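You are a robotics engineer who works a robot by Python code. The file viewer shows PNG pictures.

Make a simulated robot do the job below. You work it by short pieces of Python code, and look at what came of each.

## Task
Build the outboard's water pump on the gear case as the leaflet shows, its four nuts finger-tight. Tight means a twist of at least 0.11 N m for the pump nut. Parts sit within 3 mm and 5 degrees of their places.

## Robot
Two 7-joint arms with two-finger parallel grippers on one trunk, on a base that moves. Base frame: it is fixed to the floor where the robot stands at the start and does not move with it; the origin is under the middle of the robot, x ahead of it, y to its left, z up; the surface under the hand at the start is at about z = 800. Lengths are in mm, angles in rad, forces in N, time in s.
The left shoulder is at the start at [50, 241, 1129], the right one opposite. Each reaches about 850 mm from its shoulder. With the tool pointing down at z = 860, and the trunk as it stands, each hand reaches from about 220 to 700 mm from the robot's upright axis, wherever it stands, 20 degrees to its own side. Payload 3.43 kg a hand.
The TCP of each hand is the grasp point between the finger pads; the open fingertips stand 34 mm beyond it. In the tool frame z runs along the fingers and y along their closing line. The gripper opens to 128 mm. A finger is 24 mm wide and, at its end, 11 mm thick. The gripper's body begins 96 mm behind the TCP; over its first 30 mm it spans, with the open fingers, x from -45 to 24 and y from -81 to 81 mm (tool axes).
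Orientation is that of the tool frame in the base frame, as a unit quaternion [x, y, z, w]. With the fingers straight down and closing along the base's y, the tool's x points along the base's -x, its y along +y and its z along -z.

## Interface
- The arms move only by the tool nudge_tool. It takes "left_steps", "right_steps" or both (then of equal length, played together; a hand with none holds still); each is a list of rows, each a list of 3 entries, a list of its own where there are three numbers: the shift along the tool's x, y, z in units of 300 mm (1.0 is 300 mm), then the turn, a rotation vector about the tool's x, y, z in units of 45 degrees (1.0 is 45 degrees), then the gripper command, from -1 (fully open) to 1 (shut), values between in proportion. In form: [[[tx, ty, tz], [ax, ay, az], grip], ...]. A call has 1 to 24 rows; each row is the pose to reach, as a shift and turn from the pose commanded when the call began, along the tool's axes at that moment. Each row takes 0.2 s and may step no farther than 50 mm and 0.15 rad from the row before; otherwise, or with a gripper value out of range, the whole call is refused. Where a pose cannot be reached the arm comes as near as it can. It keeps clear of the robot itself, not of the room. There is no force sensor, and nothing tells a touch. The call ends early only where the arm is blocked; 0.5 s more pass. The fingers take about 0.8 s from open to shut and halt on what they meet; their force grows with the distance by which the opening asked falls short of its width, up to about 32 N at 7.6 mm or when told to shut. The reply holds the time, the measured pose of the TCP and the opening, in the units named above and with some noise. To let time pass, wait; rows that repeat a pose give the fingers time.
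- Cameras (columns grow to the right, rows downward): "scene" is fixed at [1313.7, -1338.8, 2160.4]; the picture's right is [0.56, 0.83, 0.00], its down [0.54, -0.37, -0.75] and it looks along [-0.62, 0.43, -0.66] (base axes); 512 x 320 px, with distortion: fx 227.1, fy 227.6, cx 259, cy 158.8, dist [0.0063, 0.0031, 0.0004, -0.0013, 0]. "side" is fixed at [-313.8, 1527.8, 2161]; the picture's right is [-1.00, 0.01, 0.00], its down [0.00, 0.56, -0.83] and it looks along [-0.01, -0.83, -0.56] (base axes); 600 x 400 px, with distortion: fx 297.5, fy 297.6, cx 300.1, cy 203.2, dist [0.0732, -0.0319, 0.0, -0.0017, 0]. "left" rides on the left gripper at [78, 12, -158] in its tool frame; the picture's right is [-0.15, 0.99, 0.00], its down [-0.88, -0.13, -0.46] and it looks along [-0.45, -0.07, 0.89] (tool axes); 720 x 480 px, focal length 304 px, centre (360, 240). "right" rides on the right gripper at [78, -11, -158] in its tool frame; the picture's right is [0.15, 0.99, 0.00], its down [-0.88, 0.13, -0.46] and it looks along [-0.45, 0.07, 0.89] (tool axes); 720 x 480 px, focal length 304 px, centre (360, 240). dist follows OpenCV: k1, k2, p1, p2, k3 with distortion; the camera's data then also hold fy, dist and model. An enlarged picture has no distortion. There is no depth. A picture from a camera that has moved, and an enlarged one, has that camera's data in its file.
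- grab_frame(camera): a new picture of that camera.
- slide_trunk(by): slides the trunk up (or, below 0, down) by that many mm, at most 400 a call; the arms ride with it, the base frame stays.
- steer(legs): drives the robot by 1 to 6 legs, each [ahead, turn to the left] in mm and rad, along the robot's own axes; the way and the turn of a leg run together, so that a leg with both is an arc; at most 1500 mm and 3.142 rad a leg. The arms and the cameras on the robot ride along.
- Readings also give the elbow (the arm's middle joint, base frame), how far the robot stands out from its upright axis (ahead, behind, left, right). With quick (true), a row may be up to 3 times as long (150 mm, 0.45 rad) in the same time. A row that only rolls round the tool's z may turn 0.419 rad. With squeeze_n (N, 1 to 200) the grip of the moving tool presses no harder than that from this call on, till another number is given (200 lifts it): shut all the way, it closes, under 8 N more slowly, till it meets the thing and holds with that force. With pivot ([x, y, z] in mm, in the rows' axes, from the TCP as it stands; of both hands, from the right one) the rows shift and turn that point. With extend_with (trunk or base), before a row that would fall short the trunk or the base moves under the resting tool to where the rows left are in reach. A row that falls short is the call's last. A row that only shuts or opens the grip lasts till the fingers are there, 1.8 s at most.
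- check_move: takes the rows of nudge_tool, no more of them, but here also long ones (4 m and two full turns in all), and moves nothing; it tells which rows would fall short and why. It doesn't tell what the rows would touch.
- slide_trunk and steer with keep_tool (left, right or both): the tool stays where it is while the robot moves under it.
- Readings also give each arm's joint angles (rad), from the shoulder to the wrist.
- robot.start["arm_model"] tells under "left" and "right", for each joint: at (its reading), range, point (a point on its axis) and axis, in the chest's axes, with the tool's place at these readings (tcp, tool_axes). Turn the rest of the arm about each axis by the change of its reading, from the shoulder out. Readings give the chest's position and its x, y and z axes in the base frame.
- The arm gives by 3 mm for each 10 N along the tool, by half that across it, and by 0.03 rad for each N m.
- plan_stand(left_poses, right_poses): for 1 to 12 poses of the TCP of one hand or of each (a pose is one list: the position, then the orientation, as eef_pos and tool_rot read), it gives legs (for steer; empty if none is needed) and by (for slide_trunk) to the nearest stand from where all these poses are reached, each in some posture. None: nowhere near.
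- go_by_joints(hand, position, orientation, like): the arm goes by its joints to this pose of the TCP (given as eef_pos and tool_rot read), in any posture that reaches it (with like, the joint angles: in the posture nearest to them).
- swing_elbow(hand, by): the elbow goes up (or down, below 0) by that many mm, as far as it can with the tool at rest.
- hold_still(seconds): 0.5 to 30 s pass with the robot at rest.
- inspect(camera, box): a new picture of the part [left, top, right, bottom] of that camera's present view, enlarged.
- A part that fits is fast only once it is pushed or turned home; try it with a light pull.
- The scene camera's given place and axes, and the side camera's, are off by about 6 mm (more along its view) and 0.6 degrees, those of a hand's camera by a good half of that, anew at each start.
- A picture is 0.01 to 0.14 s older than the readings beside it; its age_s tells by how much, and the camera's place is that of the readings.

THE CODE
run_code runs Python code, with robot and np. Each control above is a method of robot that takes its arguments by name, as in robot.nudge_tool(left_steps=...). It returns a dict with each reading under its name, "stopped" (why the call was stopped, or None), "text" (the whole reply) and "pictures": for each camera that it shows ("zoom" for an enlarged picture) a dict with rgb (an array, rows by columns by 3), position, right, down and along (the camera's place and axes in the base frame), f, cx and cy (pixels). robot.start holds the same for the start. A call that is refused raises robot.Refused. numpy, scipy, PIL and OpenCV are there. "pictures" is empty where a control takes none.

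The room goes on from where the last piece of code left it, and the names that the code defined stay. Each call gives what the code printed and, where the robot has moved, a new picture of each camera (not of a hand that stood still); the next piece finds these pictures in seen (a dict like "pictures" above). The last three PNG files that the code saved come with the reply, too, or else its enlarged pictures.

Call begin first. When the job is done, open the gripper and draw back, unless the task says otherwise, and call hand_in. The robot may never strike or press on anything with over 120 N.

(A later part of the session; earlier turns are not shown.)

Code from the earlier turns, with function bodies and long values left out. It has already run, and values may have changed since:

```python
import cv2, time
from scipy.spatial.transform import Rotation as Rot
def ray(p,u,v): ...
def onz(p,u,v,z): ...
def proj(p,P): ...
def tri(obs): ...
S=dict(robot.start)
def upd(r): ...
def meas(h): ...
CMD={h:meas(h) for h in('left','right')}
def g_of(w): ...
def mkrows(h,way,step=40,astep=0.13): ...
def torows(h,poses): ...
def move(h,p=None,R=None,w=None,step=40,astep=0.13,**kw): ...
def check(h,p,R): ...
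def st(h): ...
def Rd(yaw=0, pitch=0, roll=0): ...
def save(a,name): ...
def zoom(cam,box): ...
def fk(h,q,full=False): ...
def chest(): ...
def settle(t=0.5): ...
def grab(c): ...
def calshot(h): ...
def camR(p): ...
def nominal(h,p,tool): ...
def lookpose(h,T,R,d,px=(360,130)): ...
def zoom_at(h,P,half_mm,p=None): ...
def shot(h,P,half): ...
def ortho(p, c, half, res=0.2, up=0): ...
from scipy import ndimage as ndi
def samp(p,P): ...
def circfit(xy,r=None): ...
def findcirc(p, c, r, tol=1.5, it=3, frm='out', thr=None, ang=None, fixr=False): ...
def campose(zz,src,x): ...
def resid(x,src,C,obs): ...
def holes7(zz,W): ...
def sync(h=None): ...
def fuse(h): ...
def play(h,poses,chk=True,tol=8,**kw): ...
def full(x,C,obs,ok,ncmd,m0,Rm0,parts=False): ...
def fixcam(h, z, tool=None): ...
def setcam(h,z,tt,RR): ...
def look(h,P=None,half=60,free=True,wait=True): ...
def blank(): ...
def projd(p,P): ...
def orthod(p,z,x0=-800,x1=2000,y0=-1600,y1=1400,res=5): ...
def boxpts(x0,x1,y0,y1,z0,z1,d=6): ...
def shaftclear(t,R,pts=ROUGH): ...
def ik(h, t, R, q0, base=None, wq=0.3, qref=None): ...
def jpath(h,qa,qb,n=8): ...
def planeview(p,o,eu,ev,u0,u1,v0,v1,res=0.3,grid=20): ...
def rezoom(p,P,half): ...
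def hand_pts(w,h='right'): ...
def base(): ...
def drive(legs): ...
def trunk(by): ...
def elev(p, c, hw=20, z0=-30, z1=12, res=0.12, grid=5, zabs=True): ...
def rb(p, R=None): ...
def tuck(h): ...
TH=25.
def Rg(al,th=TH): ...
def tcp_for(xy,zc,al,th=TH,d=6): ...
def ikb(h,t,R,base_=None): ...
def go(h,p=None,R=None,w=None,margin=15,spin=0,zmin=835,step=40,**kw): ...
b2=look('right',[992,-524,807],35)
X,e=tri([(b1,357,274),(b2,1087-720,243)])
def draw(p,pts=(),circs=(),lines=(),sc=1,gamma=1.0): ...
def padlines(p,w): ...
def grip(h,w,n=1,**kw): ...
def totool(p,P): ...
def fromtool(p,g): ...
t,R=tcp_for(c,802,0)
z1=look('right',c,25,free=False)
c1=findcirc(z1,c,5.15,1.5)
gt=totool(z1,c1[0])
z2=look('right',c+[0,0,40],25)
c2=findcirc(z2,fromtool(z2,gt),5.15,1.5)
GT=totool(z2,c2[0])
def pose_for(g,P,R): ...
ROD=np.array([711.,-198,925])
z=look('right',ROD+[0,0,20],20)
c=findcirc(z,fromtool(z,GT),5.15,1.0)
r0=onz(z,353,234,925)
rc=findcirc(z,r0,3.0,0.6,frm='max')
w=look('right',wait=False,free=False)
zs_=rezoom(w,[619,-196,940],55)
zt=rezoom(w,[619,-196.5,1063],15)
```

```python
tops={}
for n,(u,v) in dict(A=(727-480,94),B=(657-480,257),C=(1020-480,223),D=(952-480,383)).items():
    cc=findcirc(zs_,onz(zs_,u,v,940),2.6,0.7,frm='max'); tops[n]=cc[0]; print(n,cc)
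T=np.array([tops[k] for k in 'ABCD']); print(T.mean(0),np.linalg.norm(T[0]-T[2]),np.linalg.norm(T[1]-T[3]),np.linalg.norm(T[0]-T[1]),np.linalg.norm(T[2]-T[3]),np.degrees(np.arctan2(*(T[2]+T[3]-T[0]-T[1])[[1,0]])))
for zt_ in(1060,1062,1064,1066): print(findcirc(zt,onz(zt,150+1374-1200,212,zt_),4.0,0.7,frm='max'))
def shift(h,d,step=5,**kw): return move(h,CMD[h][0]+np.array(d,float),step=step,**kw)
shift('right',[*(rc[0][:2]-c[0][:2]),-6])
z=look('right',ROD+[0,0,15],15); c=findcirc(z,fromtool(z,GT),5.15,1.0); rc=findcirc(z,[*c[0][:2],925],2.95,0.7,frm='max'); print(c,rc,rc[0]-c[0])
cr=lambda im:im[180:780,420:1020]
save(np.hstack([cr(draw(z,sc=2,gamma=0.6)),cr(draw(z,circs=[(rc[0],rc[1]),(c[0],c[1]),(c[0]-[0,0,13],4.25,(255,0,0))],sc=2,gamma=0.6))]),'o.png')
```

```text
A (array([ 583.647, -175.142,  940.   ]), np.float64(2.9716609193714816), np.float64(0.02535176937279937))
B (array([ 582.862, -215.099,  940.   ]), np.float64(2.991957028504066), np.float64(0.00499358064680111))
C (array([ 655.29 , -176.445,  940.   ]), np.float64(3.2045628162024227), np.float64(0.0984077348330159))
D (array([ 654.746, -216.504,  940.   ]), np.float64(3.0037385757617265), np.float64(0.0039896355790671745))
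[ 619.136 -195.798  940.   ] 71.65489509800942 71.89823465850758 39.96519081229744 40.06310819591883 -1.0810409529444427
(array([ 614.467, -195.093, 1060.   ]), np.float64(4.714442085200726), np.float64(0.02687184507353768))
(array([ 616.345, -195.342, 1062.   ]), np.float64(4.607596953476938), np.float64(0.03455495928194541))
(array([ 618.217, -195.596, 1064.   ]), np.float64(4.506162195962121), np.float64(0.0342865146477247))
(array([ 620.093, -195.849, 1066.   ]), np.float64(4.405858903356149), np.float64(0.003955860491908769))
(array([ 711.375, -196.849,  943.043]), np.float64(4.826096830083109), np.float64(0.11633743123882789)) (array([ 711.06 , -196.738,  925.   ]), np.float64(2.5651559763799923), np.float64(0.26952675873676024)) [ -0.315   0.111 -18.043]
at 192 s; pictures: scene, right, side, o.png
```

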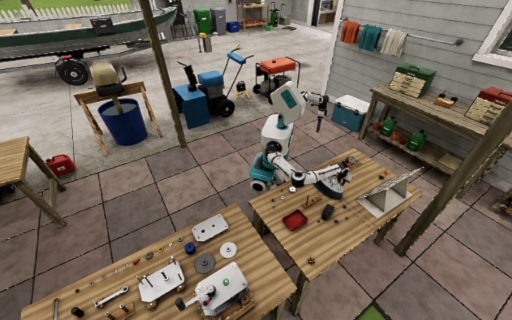

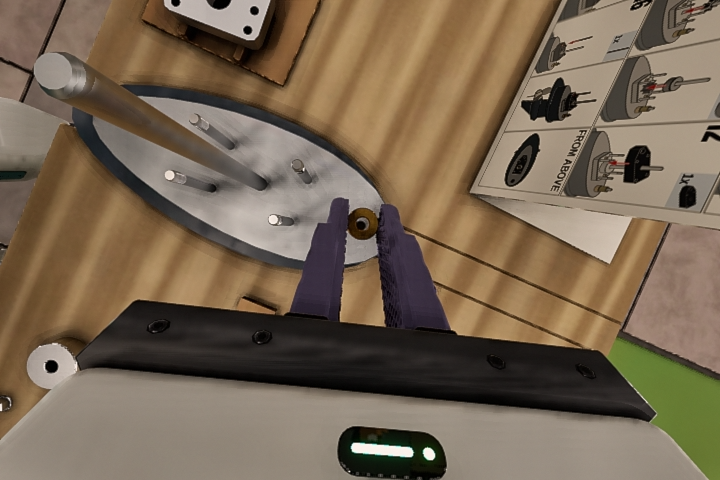

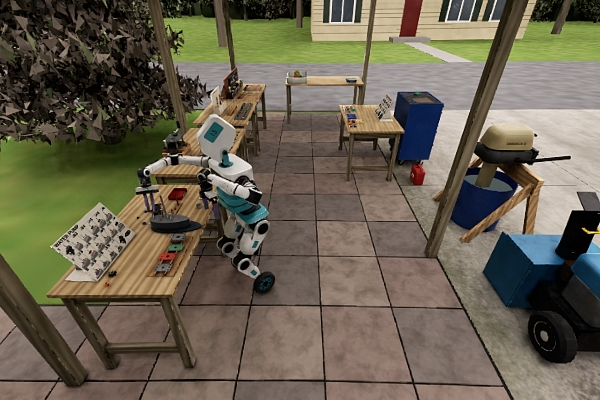

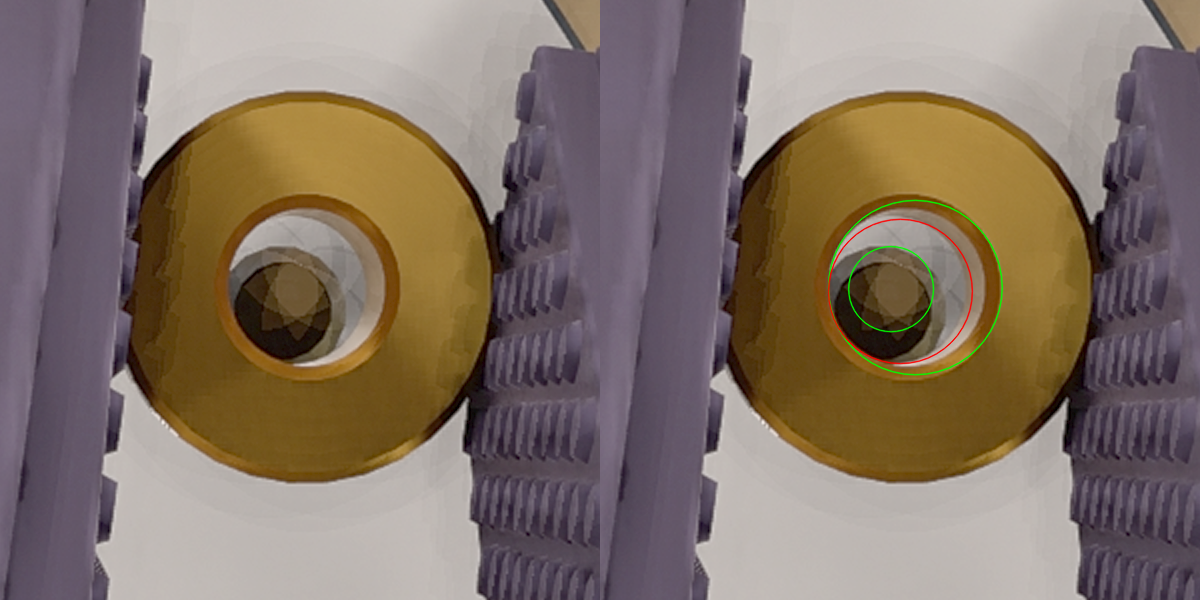

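```python
def fitdisc(p,c,r,search=2.0,ang=None,res=0.06,axes=None):
    c=np.array(c,float); ex,ey=(np.array([1.,0,0]),np.array([0,1.,0])) if axes is None else axes
    n=int((r+search+1)/res); g=np.arange(-n,n+1)*res; X_,Y_=np.meshgrid(g,g,indexing='ij')
    uv=(proj(p,c+X_[...,None]*ex+Y_[...,None]*ey)-0.5).astype(np.float32)
    I=cv2.remap(np.sqrt(p['rgb'].astype(np.float32))*16,uv[...,0],uv[...,1],cv2.INTER_LINEAR,borderMode=cv2.BORDER_REPLICATE)
    pix=np.linalg.norm(c-p['position'])/p['f']; I=cv2.GaussianBlur(I,(0,0),max(0.1,0.7*pix)/res)
    gx=np.gradient(I,axis=0)/res; gy=np.gradient(I,axis=1)/res
    m=int(search/res); sc=np.zeros((2*m+1,2*m+1)); A=np.radians(np.arange(0,360,4) if ang is None else np.array(ang,float))
    for a in A:
        ca,sa=np.cos(a),np.sin(a); i0,j0=n+int(round(r*ca/res)),n+int(round(r*sa/res))
        GX=gx[i0-m:i0+m+1,j0-m:j0+m+1]; GY=gy[i0-m:i0+m+1,j0-m:j0+m+1]
        rad=np.linalg.norm(GX*ca+GY*sa,axis=2); tan=np.linalg.norm(-GX*sa+GY*ca,axis=2)
        sc+=np.sqrt(np.maximum(0,rad-1.5*tan))
    sc=ndi.gaussian_filter(sc/len(A),1); i,j=np.unravel_index(sc.argmax(),sc.shape)
    return c+(i-m)*res*ex+(j-m)*res*ey,round(float(sc.max()),1),round(float(sc.max()/np.median(sc)),1)
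GA=-1.2
def gc(x,y,z): return np.array([619.1,-195.9,0])+Rot.from_euler('z',GA,degrees=True).apply([x,y,z])
STUD=dict(A=(-36,20),B=(-36,-20),C=(36,20),D=(36,-20))
def studs_seen(z,which='ABCD',search=3):
    out=[]
    for k in which:
        P=gc(*STUD[k],940); f=fitdisc(z,P,3.0,search); out.append(f[0]-P); print('  stud',k,(f[0]-P)[:2],f[1:])
    return np.median(out,0)
c=fitdisc(z,fromtool(z,GT),5.15,1); rc=fitdisc(z,[*c[0][:2],925],3.0,2.2); print(c,totool(z,c[0]),rc,rc[0]-c[0])
zs_=rezoom(z,[619,-196,940],50); off=studs_seen(zs_); print('rod by studs',gc(92,0,925)+off)
```

```text
(array([ 710.978, -197.024,  943.043]), 12.4, 2.1) [-1.057 -0.091 24.772] (array([ 711.098, -198.104,  925.   ]), 13.6, 4.1) [  0.12   -1.08  -18.043]
  stud A [ 0.48 -0.72] (9.6, 16.4)
  stud B [ 0.6  -0.54] (16.0, 25.3)
  stud C [ 0.3  -0.54] (10.1, 13.1)
  stud D [ 0.36 -0.36] (18.7, 30.0)
rod by studs [ 711.5   -198.367  925.   ]
at 192 s; pictures: 429_zoom.png
```

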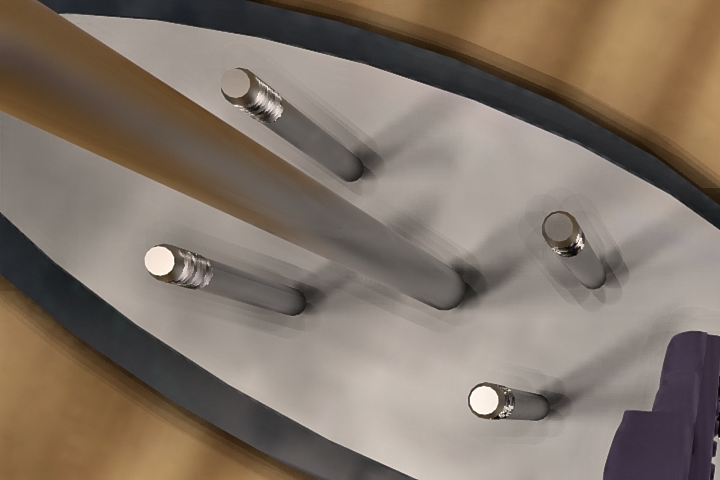

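```python
def servo(h,measure,tol=0.3,n=5,gain=0.9):
    for i in range(n):
        d,z=measure(); print('  off',d)
        if np.linalg.norm(d[:2])<tol: return z
        assert np.linalg.norm(d[:2])<4
        shift(h,[gain*d[0],gain*d[1],0],chk=False)
    print('not converged'); return z
def m_rod():
    z=look('right',fromtool({'tool':CMD['right']},GT),15); c=fitdisc(z,fromtool(z,GT),RC,1); rc=fitdisc(z,[*c[0][:2],925],3.0,2.0); print(c[1:],rc[1:],c[0]); z['c']=c[0]; z['rc']=rc[0]
    return rc[0]-c[0],z
RC=5.15
z=servo('right',m_rod)
save(cr(draw(z,circs=[(z['rc'],3),(z['c'],RC)],sc=2,gamma=0.6)),'o.png')
```

```text
(12.4, 2.1) (13.5, 3.8) [ 711.084 -197.065  943.091]
  off [  0.06   -1.08  -18.091]
(11.7, 2.2) (15.6, 4.0) [ 710.865 -198.127  943.51 ]
  off [ -0.24   0.42 -18.51]
(12.1, 2.1) (15.6, 4.1) [ 710.357 -197.655  943.414]
  off [  0.06   -0.6   -18.414]
(12.6, 2.2) (14.4, 4.2) [ 711.057 -198.381  942.934]
  off [ -0.84    0.    -17.934]
(12.5, 2.2) (15.7, 4.2) [ 710.508 -197.382  943.484]
  off [  0.06   -0.54  -18.484]
not converged
at 197 s; pictures: scene, side, o.png
```

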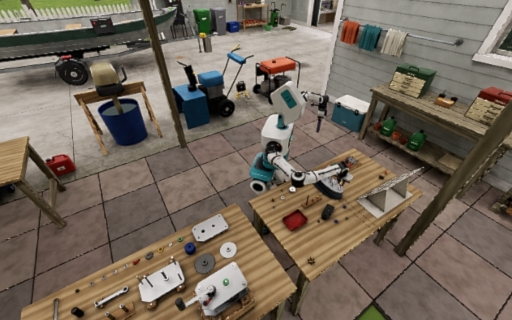

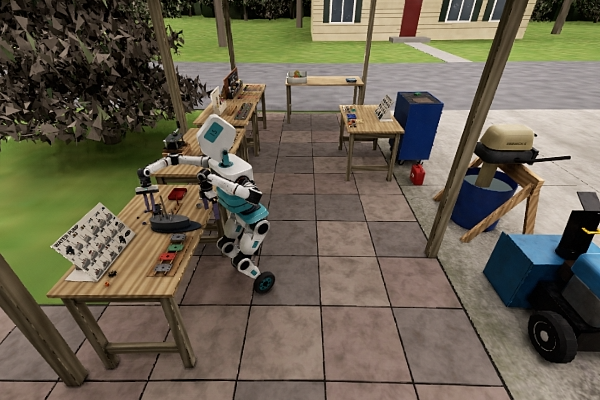

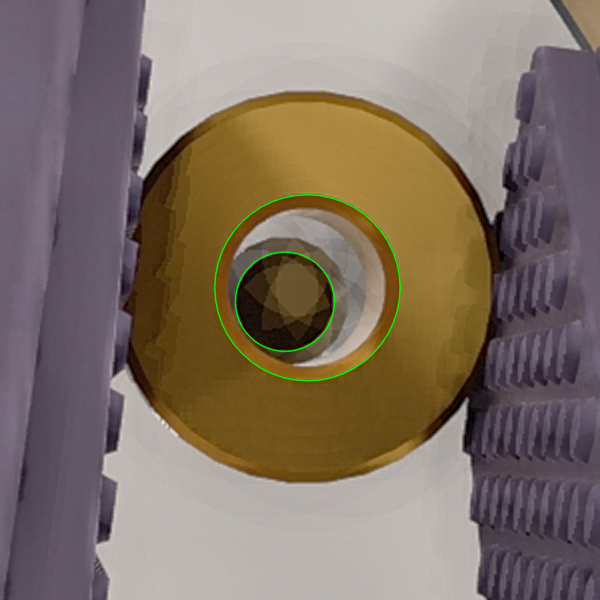

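```python
def held(h,g,r,search=1.5,half=20,show=False):
    z=look(h,fromtool({'tool':CMD[h]},g),half,free=False); c=fitdisc(z,fromtool(z,g),r,search)
    print('  top at',c[0],'moved in tool',totool(z,c[0])-g,c[1:],'tool-cmd',z['tool'][0]-CMD[h][0],'w',S[h+'_gripper_width']); z['c']=c[0]; return z
shift('right',[0,0.2,-12],step=2); za=held('right',GT,RC)
assert abs((za['tool'][0]-CMD['right'][0])[2])<1.5
shift('right',[0,0,-38],step=5); zb=held('right',GT,RC)
save(np.hstack([za['rgb'][:,120:600],zb['rgb'][:,120:600]]),'o.png')
```

```text
top at [ 710.349 -198.323  931.516] moved in tool [-0.052 -0.016 -0.025] (11.7, 2.5) tool-cmd [ 0.049 -0.092  0.233] w 20.5
  top at [ 711.217 -197.37   893.11 ] moved in tool [0.53  1.524 0.243] (7.6, 2.0) tool-cmd [-0.392 -0.171 -0.18 ] w 20.5
at 202 s; pictures: scene, right, side, o.png
```

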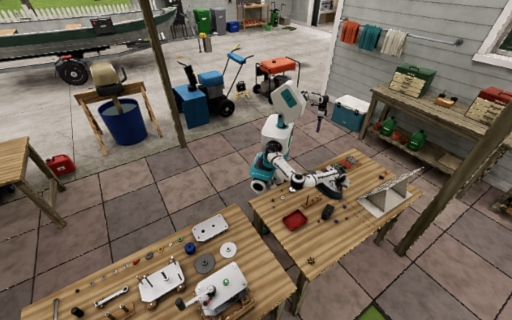

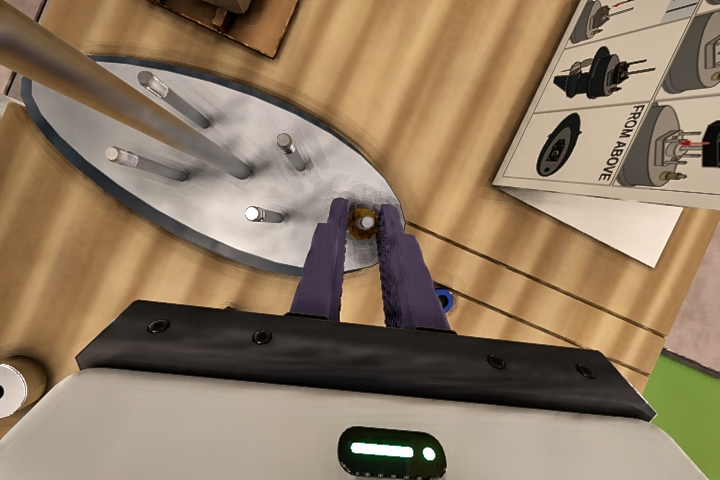

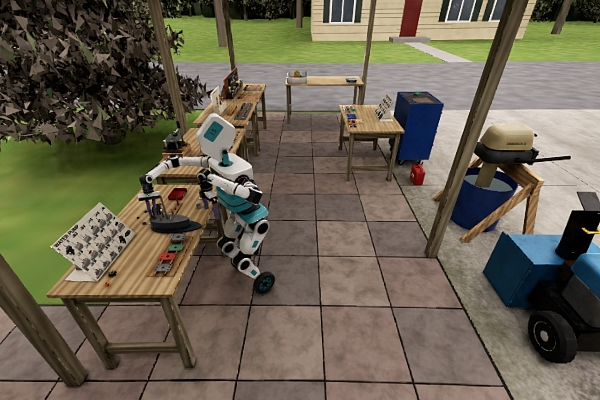

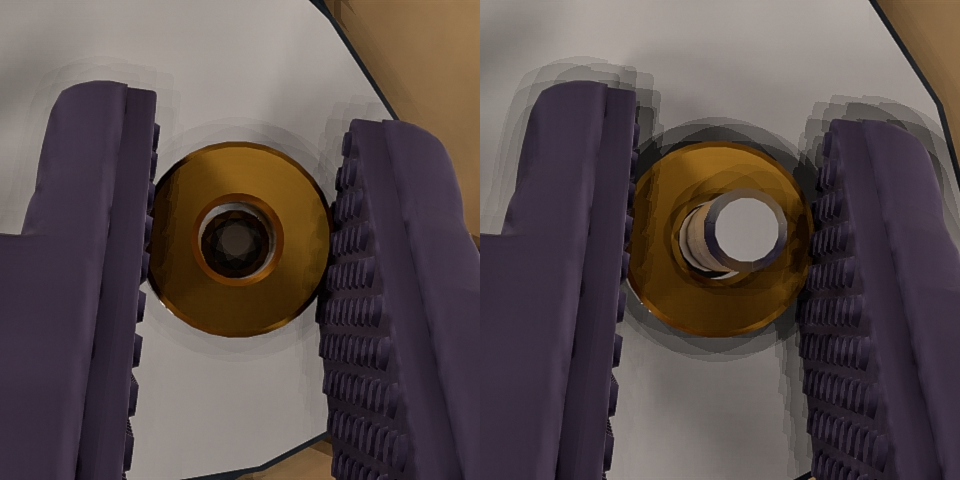

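```python
for dz in(-3,-1.5,-1.5):
    shift('right',[0,0,dz],step=1.5); settle(); z=look('right',free=False,wait=False); print('top z',fromtool(z,GT)[2],'tool-cmd',z['tool'][0]-CMD['right'][0])
shift('right',[0,0,1]); grip('right',36); shift('right',[0,0,70],step=15)
z=look('right',gc(92,0,890),25)
```

```text
top z 890.115379302598 tool-cmd [-0.182 -1.382 -0.176]
top z 889.7164926986318 tool-cmd [-0.208 -1.293  0.929]
top z 890.3794765911041 tool-cmd [-0.024 -1.486  3.078]
at 208 s; pictures: scene, right, side, 481_zoom.png
```

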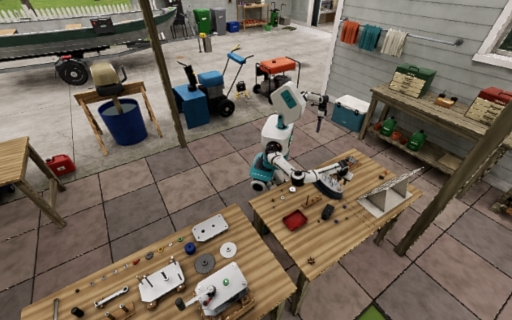

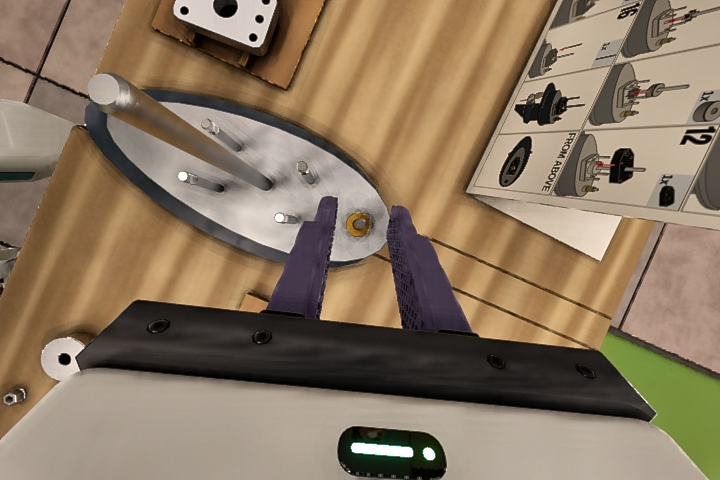

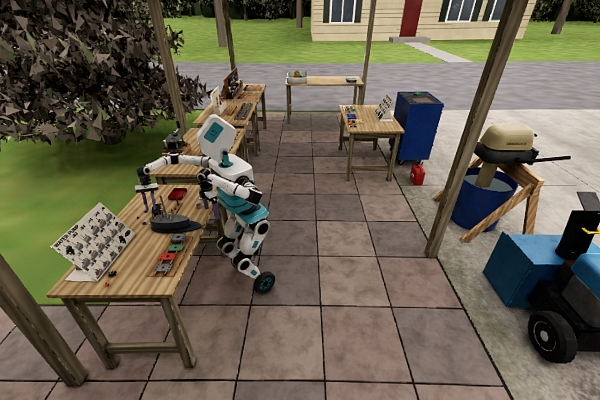

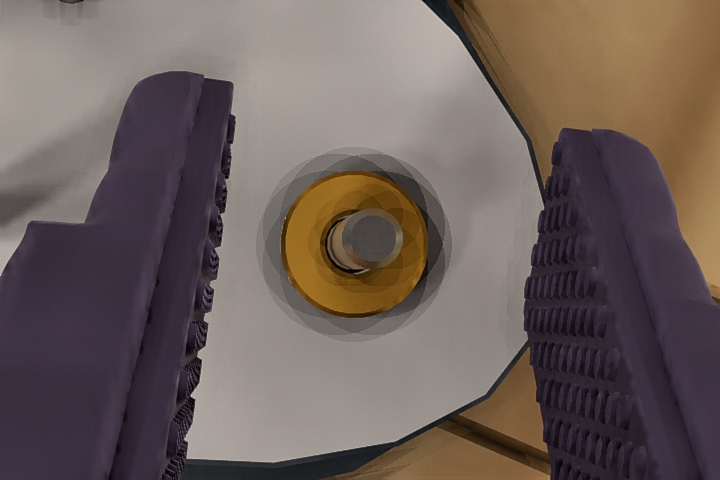

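```python
for al in(105,120,140): print(al,[ikb('right',*tcp_for((472,-639),zc,al)) for zc in(808,900)])
go('right',CMD['right'][0]+[0,-60,40]); go('right',[600,-520,1010]); go('right',*tcp_for((472,-639),900,105),w=34)
go('right',*tcp_for((472,-639),835,105),zmin=825)
z=look('right',[472,-639,821.5],20); c=fitdisc(z,[472,-639,821.5],5.15,3); print(c); print(findcirc(z,c[0],5.15,0.6,frm='out')); st('right')
```

```text
105 [[array([ 0.09,  2.45, -1.55,  2.41,  0.21,  0.44, -2.88]), array([ 1.02,  2.54, -1.81,  2.41,  2.05, -0.83,  1.46])], []]
120 [[array([ 1.48,  2.53, -1.86,  2.37,  1.83, -1.29,  1.47])], []]
140 [[array([ 1.39,  2.36, -1.8 ,  2.34,  1.85, -1.33,  1.25])], [array([ 1.59,  2.43, -1.5 ,  2.37,  2.05, -1.73,  1.39])]]
Traceback (most recent call last):
  File "code49", line 2, in <module>
    go('right',CMD['right'][0]+[0,-60,40]); go('right',[600,-520,1010]); go('right',*tcp_for((472,-639),900,105),w=34)
                                                                         ~~^^^^^^^^^^^^^^^^^^^^^^^^^^^^^^^^^^^^^^^^^^^
  File "code39", line 13, in go
    return play(h,poses[1:],**kw)
  File "code19", line 18, in play
    if 'every row is in reach' not in t: raise RuntimeError('not in reach: '+t)
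                                         ^^^^^^^^^^^^^^^^^^^^^^^^^^^^^^^^^^^^^^
RuntimeError: not in reach: right hand would fall short: row 5 (row 5: joint 2, 6 at its end (1 is at the shoulder); short by 26.0 mm and 0.0 rad; another posture of the arm reaches the last pose; with extend_with the robot looks for a place from which the rows are in reach)
at 211 s; pictures: scene, right, side
```

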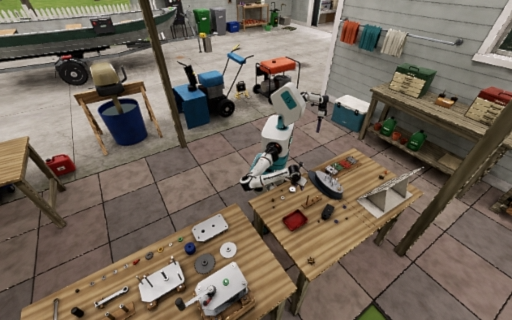

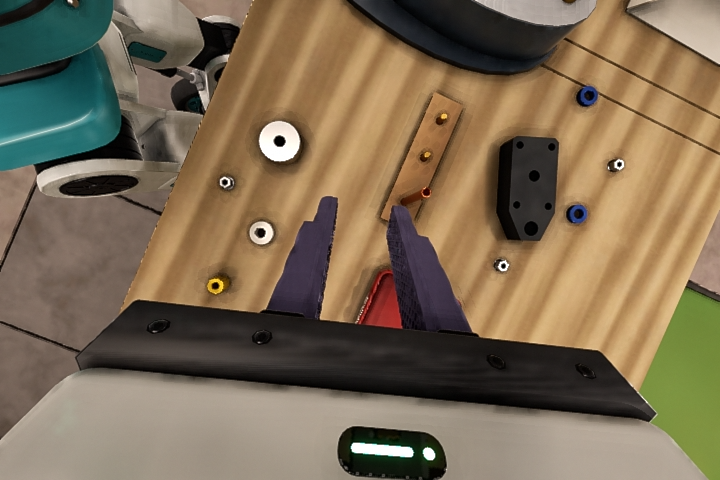

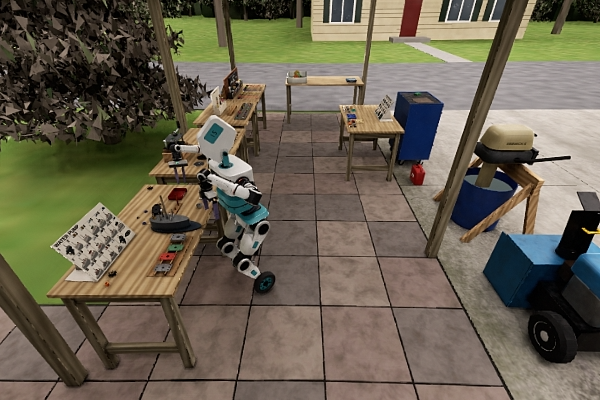

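```python
def tuck(h,spin=0,z=1130):
    p,R=rb([330,280 if h=='left' else -280,z+S['chest position'][2]-1129]); go(h,p,R,spin=spin)
go('right',[600,-460,1100]); tuck('right'); st('right'); tuck('left')
def drive_to(x,y,deg,back=0):
    if back: drive([[-back,0]])
    bx,by,a=base(); d=np.hypot(x-bx,y-by); th=np.arctan2(y-by,x-bx); wrap=lambda v:(v+np.pi)%(2*np.pi)-np.pi
    if abs(wrap(th-a))>np.radians(110): th=wrap(th+np.pi); d=-d
    drive([[0,wrap(th-a)],[d,0],[0,wrap(np.radians(deg)-th)]])
drive_to(110,-200,17,back=90)
```

```text
right t 215.9 pos [ 569.4 -412.3 1126.3] err [-2.857 -0.107  1.4  ] rot err deg [-0.03  -0.255  0.064] w 35.3 q [2.199, 1.061, -1.471, 1.986, 2.152, -2.011, 1.073]
base [  76.9   -464.       0.697] {} out [376.0, 280.0, 569.0, 566.0]
base [ 109.7   -201.7      0.286] {} out [376.0, 280.0, 569.0, 566.0]
at 226 s; pictures: scene, right, left, side
```

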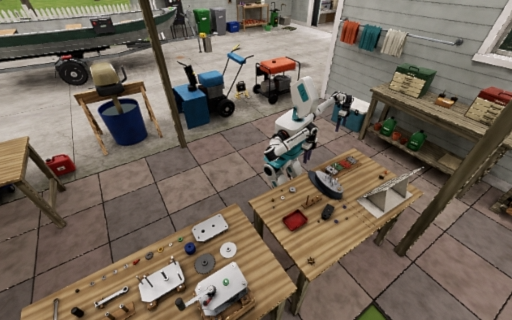

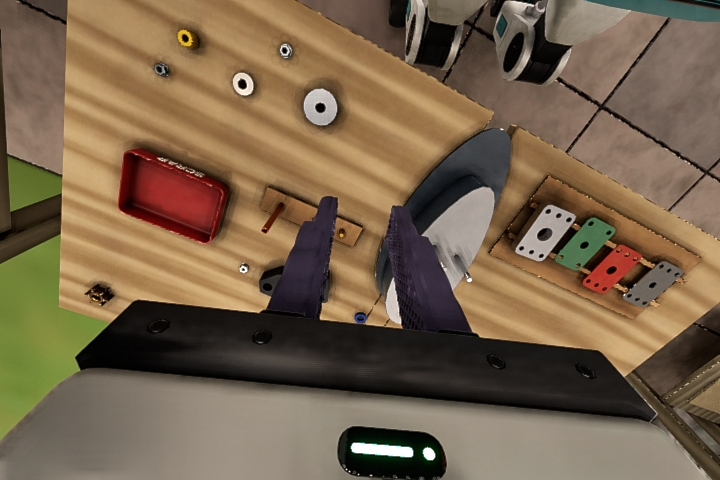

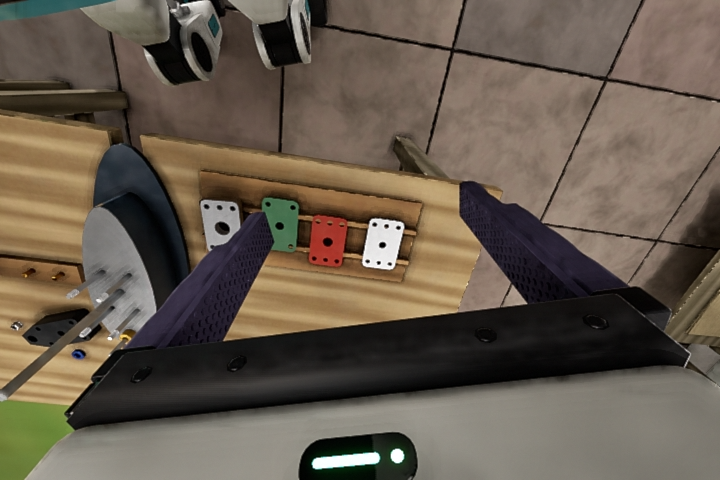

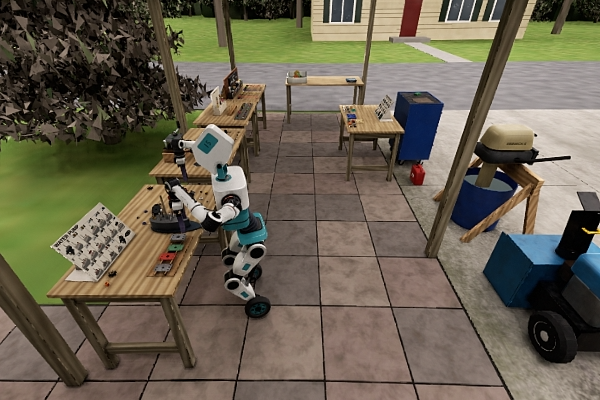

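```python
for al in(100,105): print(al,[ikb('right',*tcp_for((472,-639),zc,al)) for zc in(808,900)],[ikb('right',*tcp_for((711,-198),zc,al)) for zc in(895,960)])
go('right',[500,-560,1020],Rd(-30,-5)); go('right',*tcp_for((472,-639),900,105),w=34)
go('right',*tcp_for((472,-639),835,105),zmin=825)
z=look('right',[472,-639,821.5],20); c=fitdisc(z,[472,-639,821.5],5.15,3); print(c); print(findcirc(z,c[0],5.15,0.6,frm='out')); st('right')
```

```text
100 [[array([-0.05,  2.19, -1.02,  1.73, -0.22,  0.93, -2.45]), array([ 1.62,  2.02, -1.81,  1.73,  1.95, -1.48,  1.34])], [array([ 1.72,  2.03, -1.56,  1.75,  1.97, -1.78,  1.48])]] [[array([ 1.78,  0.66, -1.86,  1.25,  2.14, -1.21,  2.16])], [array([ 1.88,  0.64, -1.84,  1.21,  2.18, -1.33,  2.18])]]
105 [[array([-0.1 ,  2.19, -0.98,  1.71, -0.23,  0.96, -2.51]), array([ 1.63,  1.99, -1.81,  1.71,  1.94, -1.51,  1.27])], [array([ 1.72,  2.  , -1.57,  1.73,  1.97, -1.81,  1.41])]] [[array([ 1.76,  0.63, -1.84,  1.19,  2.15, -1.27,  2.05])], [array([ 1.86,  0.61, -1.82,  1.15,  2.2 , -1.38,  2.07])]]
Traceback (most recent call last):
  File "code51", line 2, in <module>
    go('right',[500,-560,1020],Rd(-30,-5)); go('right',*tcp_for((472,-639),900,105),w=34)
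    ~~^^^^^^^^^^^^^^^^^^^^^^^^^^^^^^^^^^^^
  File "code39", line 13, in go
    return play(h,poses[1:],**kw)
  File "code19", line 18, in play
    if 'every row is in reach' not in t: raise RuntimeError('not in reach: '+t)
                                         ^^^^^^^^^^^^^^^^^^^^^^^^^^^^^^^^^^^^^^
RuntimeError: not in reach: right hand would fall short: row 5, 6, 7 (row 5: joint 1, 6 at its end (1 is at the shoulder); short by 6.0 mm and 0.017 rad; another posture of the arm reaches the last pose; with extend_with the robot looks for a place from which the rows are in reach)
at 226 s; pictures: scene, side
```

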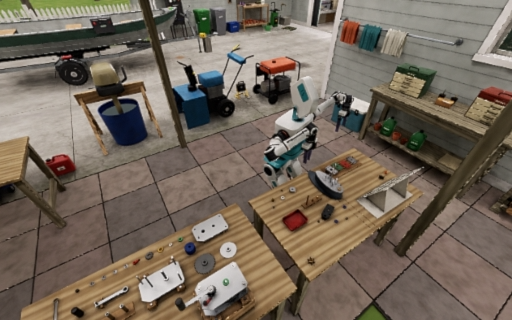

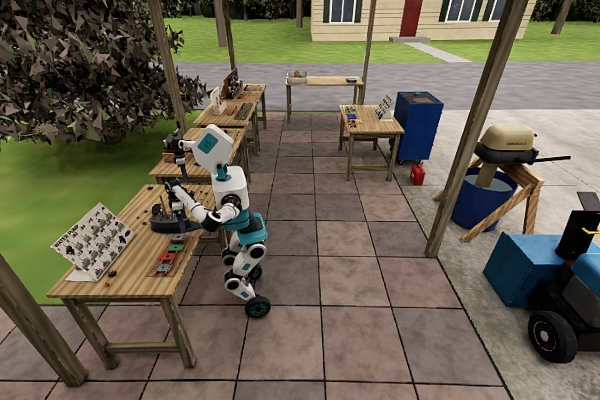

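```python
trunk(70)
go('right',[540,-430,1010],Rd(20,15)); go('right',[520,-560,980],Rd(0,5)); go('right',*tcp_for((472,-639),900,105),w=34)
go('right',*tcp_for((472,-639),835,105),zmin=825)
z=look('right',[472,-639,821.5],20); c=fitdisc(z,[472,-639,821.5],5.15,3); print(c); print(findcirc(z,c[0],5.15,0.6,frm='out')); st('right')
```

```text
chest [107.7, -202.1, 1194.3]
(array([ 472. , -637.2,  821.5]), 9.9, 4.9)
(array([ 471.987, -637.223,  821.5  ]), np.float64(5.193179950113834), np.float64(0.0008650779532883845))
right t 234.3 pos [ 474.4 -649.7  870. ] err [-0.723 -0.671 -0.386] rot err deg [-0.088  0.149  0.073] w 34.5 q [1.881, 1.974, -2.122, 1.644, 1.848, -1.45, 1.236]
at 234 s; pictures: scene, right, left, side, 514_zoom.png
```

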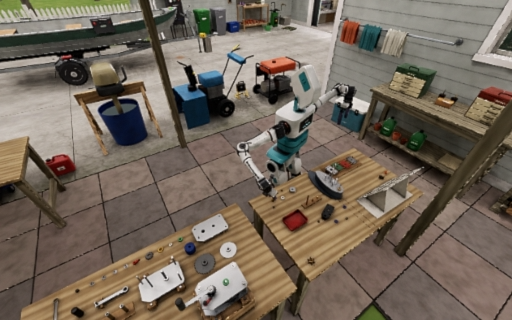

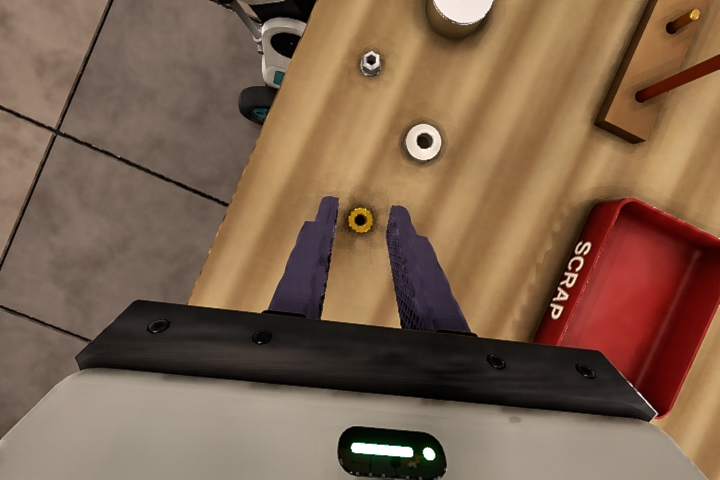

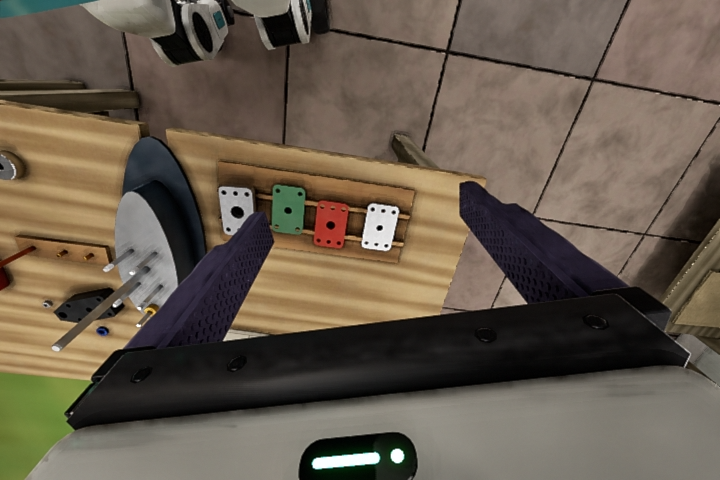

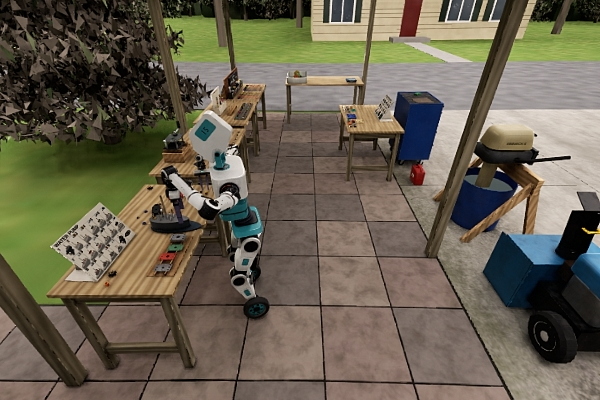

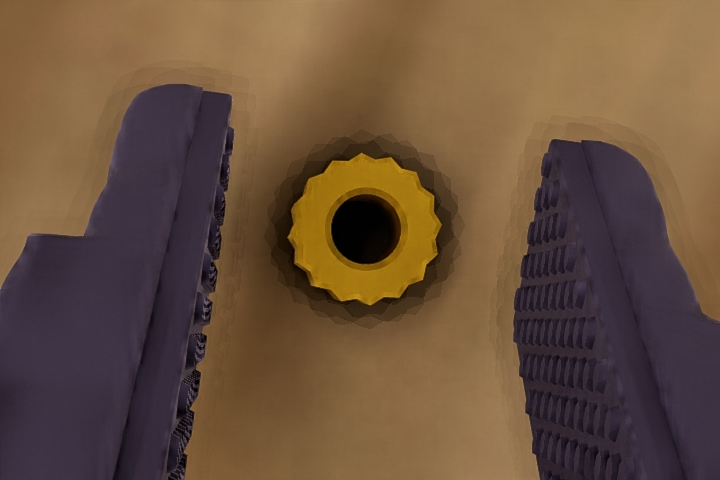

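```python
def pick(h,c,r,al,zc,d=6,lift=40,th=TH,half=25,**kw):
    t,R=tcp_for(c,zc,al,th,d); move(h,t,R,step=6); settle(); st(h)
    grip(h,0,**kw); z1=look(h,c,half,free=False); c1=fitdisc(z1,c,r,2.5); g=totool(z1,c1[0]); print('gripped w',S[h+'_gripper_width'],c1,'in tool',g)
    shift(h,[0,0,lift],step=10); z2=look(h,np.array(c)+[0,0,lift],half); c2=fitdisc(z2,fromtool(z2,g),r,2); g2=totool(z2,c2[0]); print('lifted w',S[h+'_gripper_width'],c2[1:],'moved',g2-g)
    return g2,z1,z2
RC=5.19
GT,z1,z2=pick('right',c[0]+[0,0,0.5],RC,105,805,lift=60)
go('right',[520,-560,1000]); go('right',[700,-300,1010])
go('right',*pose_for(GT,ROD+[0,0.2,22+30],Rg(105))); go('right',*pose_for(GT,ROD+[0,0.2,22+5],Rg(105)),step=10)
def servo(h,measure,tol=0.6,n=4,gain=0.8):
    for i in range(n):
        d,z=measure(); print('  off',d)
        if np.linalg.norm(d[:2])<tol: return z
        assert np.linalg.norm(d[:2])<4
        shift(h,[gain*d[0],gain*d[1],0],chk=False); gain=0.6
    print('not converged'); return z
z=servo('right',m_rod)
save(np.hstack([z2['rgb'][:,120:600],cr(draw(z,circs=[(z['rc'],3),(z['c'],RC)],sc=2,gamma=0.6))[60:540]]),'o.png')
```

```text
right t 236.3 pos [ 473.6 -646.9  841.2] err [-0.857 -0.53   0.314] rot err deg [-0.158  0.288  0.134] w 34.5 q [1.876, 1.944, -2.224, 1.618, 1.868, -1.349, 1.203]
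gripped w 17.8 (array([ 472.  , -637.62,  822.  ]), 9.4, 3.7) in tool [ 0.45   0.04  21.222]
lifted w 17.8 (8.6, 3.0) moved [-0.  0.  0.]
(10.9, 2.5) (13.9, 3.6) [ 710.903 -197.991  951.65 ]
  off [  0.     0.18 -26.65]
at 245 s; pictures: scene, right, side, o.png
```

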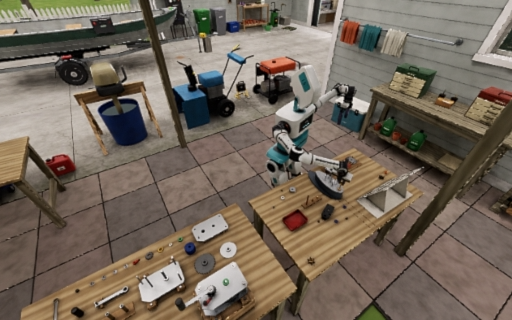

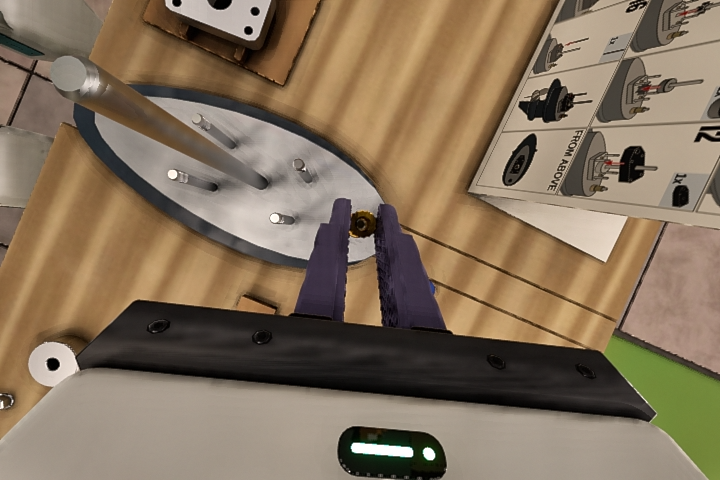

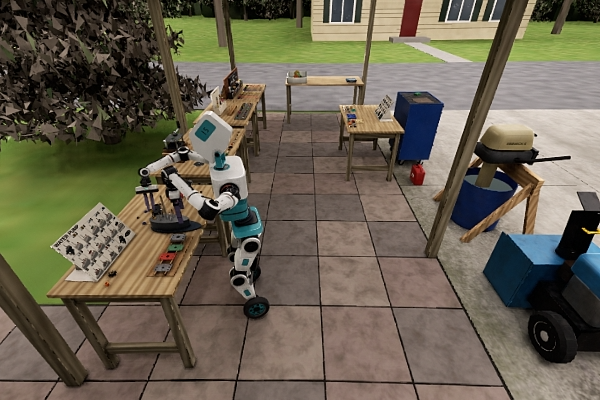

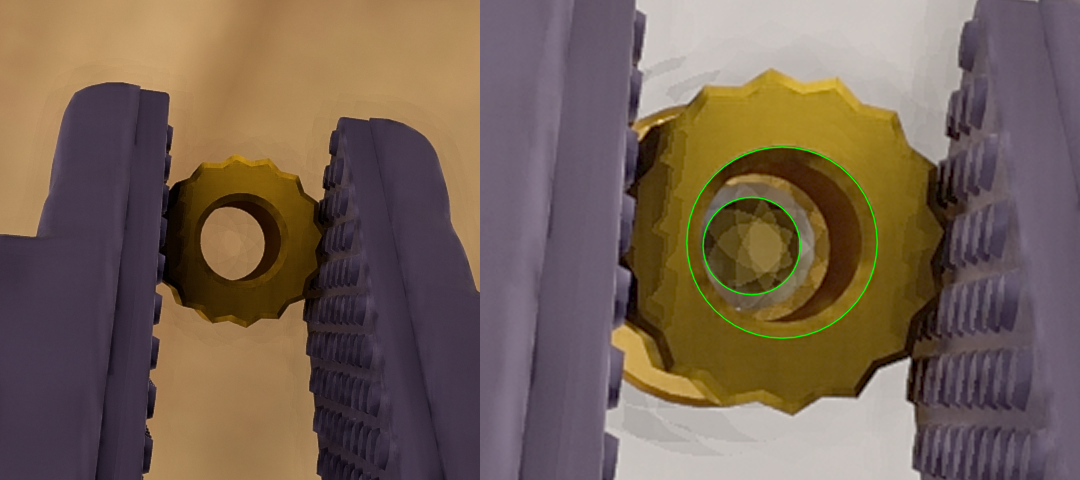

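```python
def zstate(h,g):
    z=look(h,free=False); d=z['tool'][0]-CMD[h][0]; zt=fromtool(z,g)[2]; print('  part z %.1f'%zt,'tool-cmd',d,'w',S[h+'_gripper_width']); return zt,d[2]
def lower(h,g,ztarget,fast=8,push=2.5,pre=3,maxlag=2.2):
    # down to 'pre' above the seat, then in small steps until the arm lags by 'push' or 3 mm past the seat
    zt=fromtool({'tool':CMD[h]},g)[2]
    if zt>ztarget+pre+0.5:
        shift(h,[0,0,ztarget+pre-zt],step=fast); zt,lag=zstate(h,g)
        if lag>maxlag: print('  resistance above the seat'); return zt
    for i in range(8):
        shift(h,[0,0,-1.5],step=1.5,chk=False); zt,lag=zstate(h,g)
        if lag>push or zt<ztarget-3: break
    return zt
shift('right',[0,0,-12],step=2); zt,lag=zstate('right',GT); assert lag<2
zt=lower('right',GT,912,fast=4)
za=held('right',GT,RC)
```

```text
part z 938.1 tool-cmd [-0.281  0.79  -1.718] w 17.8
  part z 913.2 tool-cmd [-0.067  0.536 -1.777] w 17.8
  part z 912.7 tool-cmd [-0.356  0.384 -0.765] w 17.8
  part z 910.8 tool-cmd [-0.212 -0.197 -1.173] w 17.8
  part z 910.1 tool-cmd [-0.346 -0.366 -0.379] w 17.8
  part z 910.2 tool-cmd [-0.369 -0.369  1.127] w 17.8
  part z 910.1 tool-cmd [-0.3   -0.349  2.621] w 17.8
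  top at [ 710.663 -198.221  910.144] moved in tool [-0.052 -0.016 -0.025] (10.9, 2.1) tool-cmd [-0.302 -0.354  2.621] w 17.8
at 255 s; pictures: scene, right, side, 565_zoom.png
```

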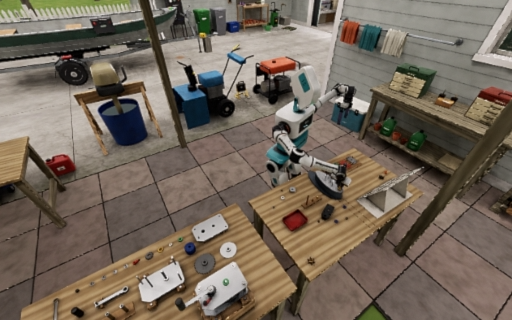

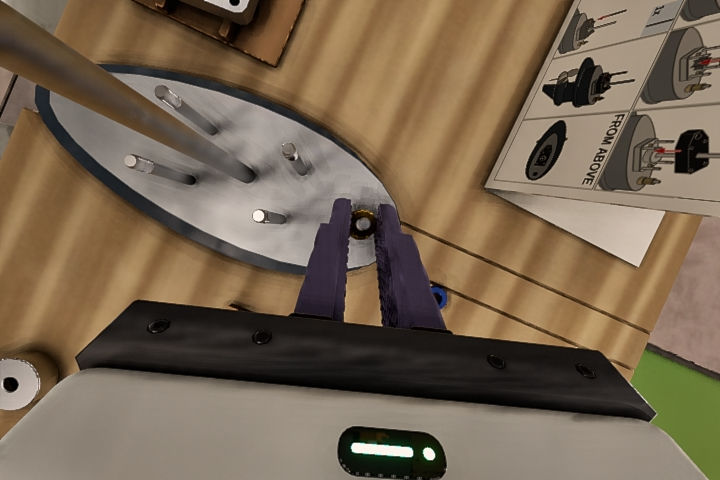

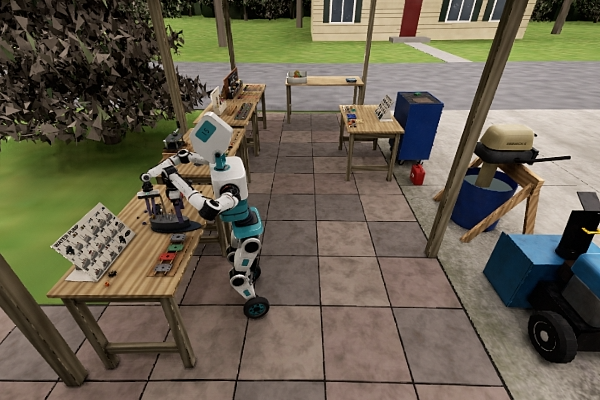

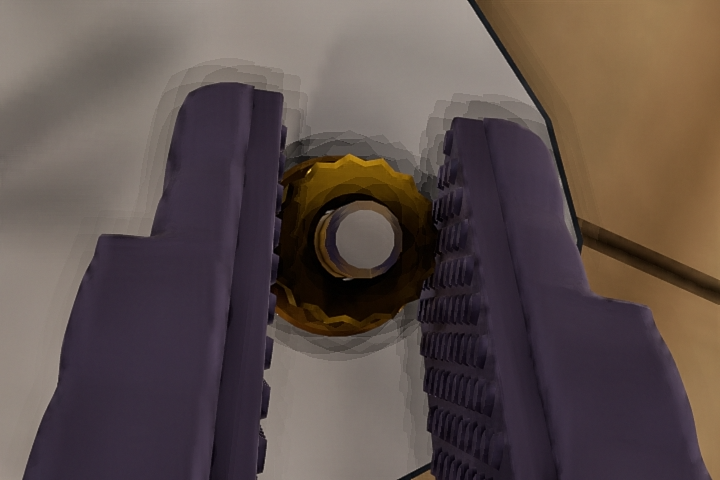

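```python
shift('right',[0,0,2.5]); grip('right',34); shift('right',[0,0,70],step=15)
go('right',[700,-350,1030]); go('right',[660,-400,1030],Rd(20,5),w=128)
R=Rd(85,50); OBS=(lookpose('right',gc(20,0,905),R,340,(360,130)),R); print(OBS[0],ikb('right',*OBS))
go('right',*OBS); ob=look('right',gc(30,0,905),65)
GP=onz(z2 if False else seen['left'],0,0,0) if False else None
go('left',[450,120,1050],Rd(-60,0)); go('left',[470,60,980],Rd(-150,-10)); go('left',*tcp_for((500,45),900,0),w=75)
lp=look('left',[500,45,818],65); st('left')
save(np.hstack([ob['rgb'][::-1,::-1],lp['rgb']]),'o.png')
```

```text
[ 621.93  -306.355 1048.604] [array([ 1.77,  1.38, -1.79,  1.9 ,  2.26, -0.91, -0.93])]
left t 272.8 pos [489.2  46.2 936.5] err [-1.375  0.56   0.458] rot err deg [ 0.095  0.031 -0.187] w 75.1 q [1.681, 0.78, -1.881, 2.224, 1.059, -1.185, -1.859]
at 273 s; pictures: scene, right, left, side, o.png
```

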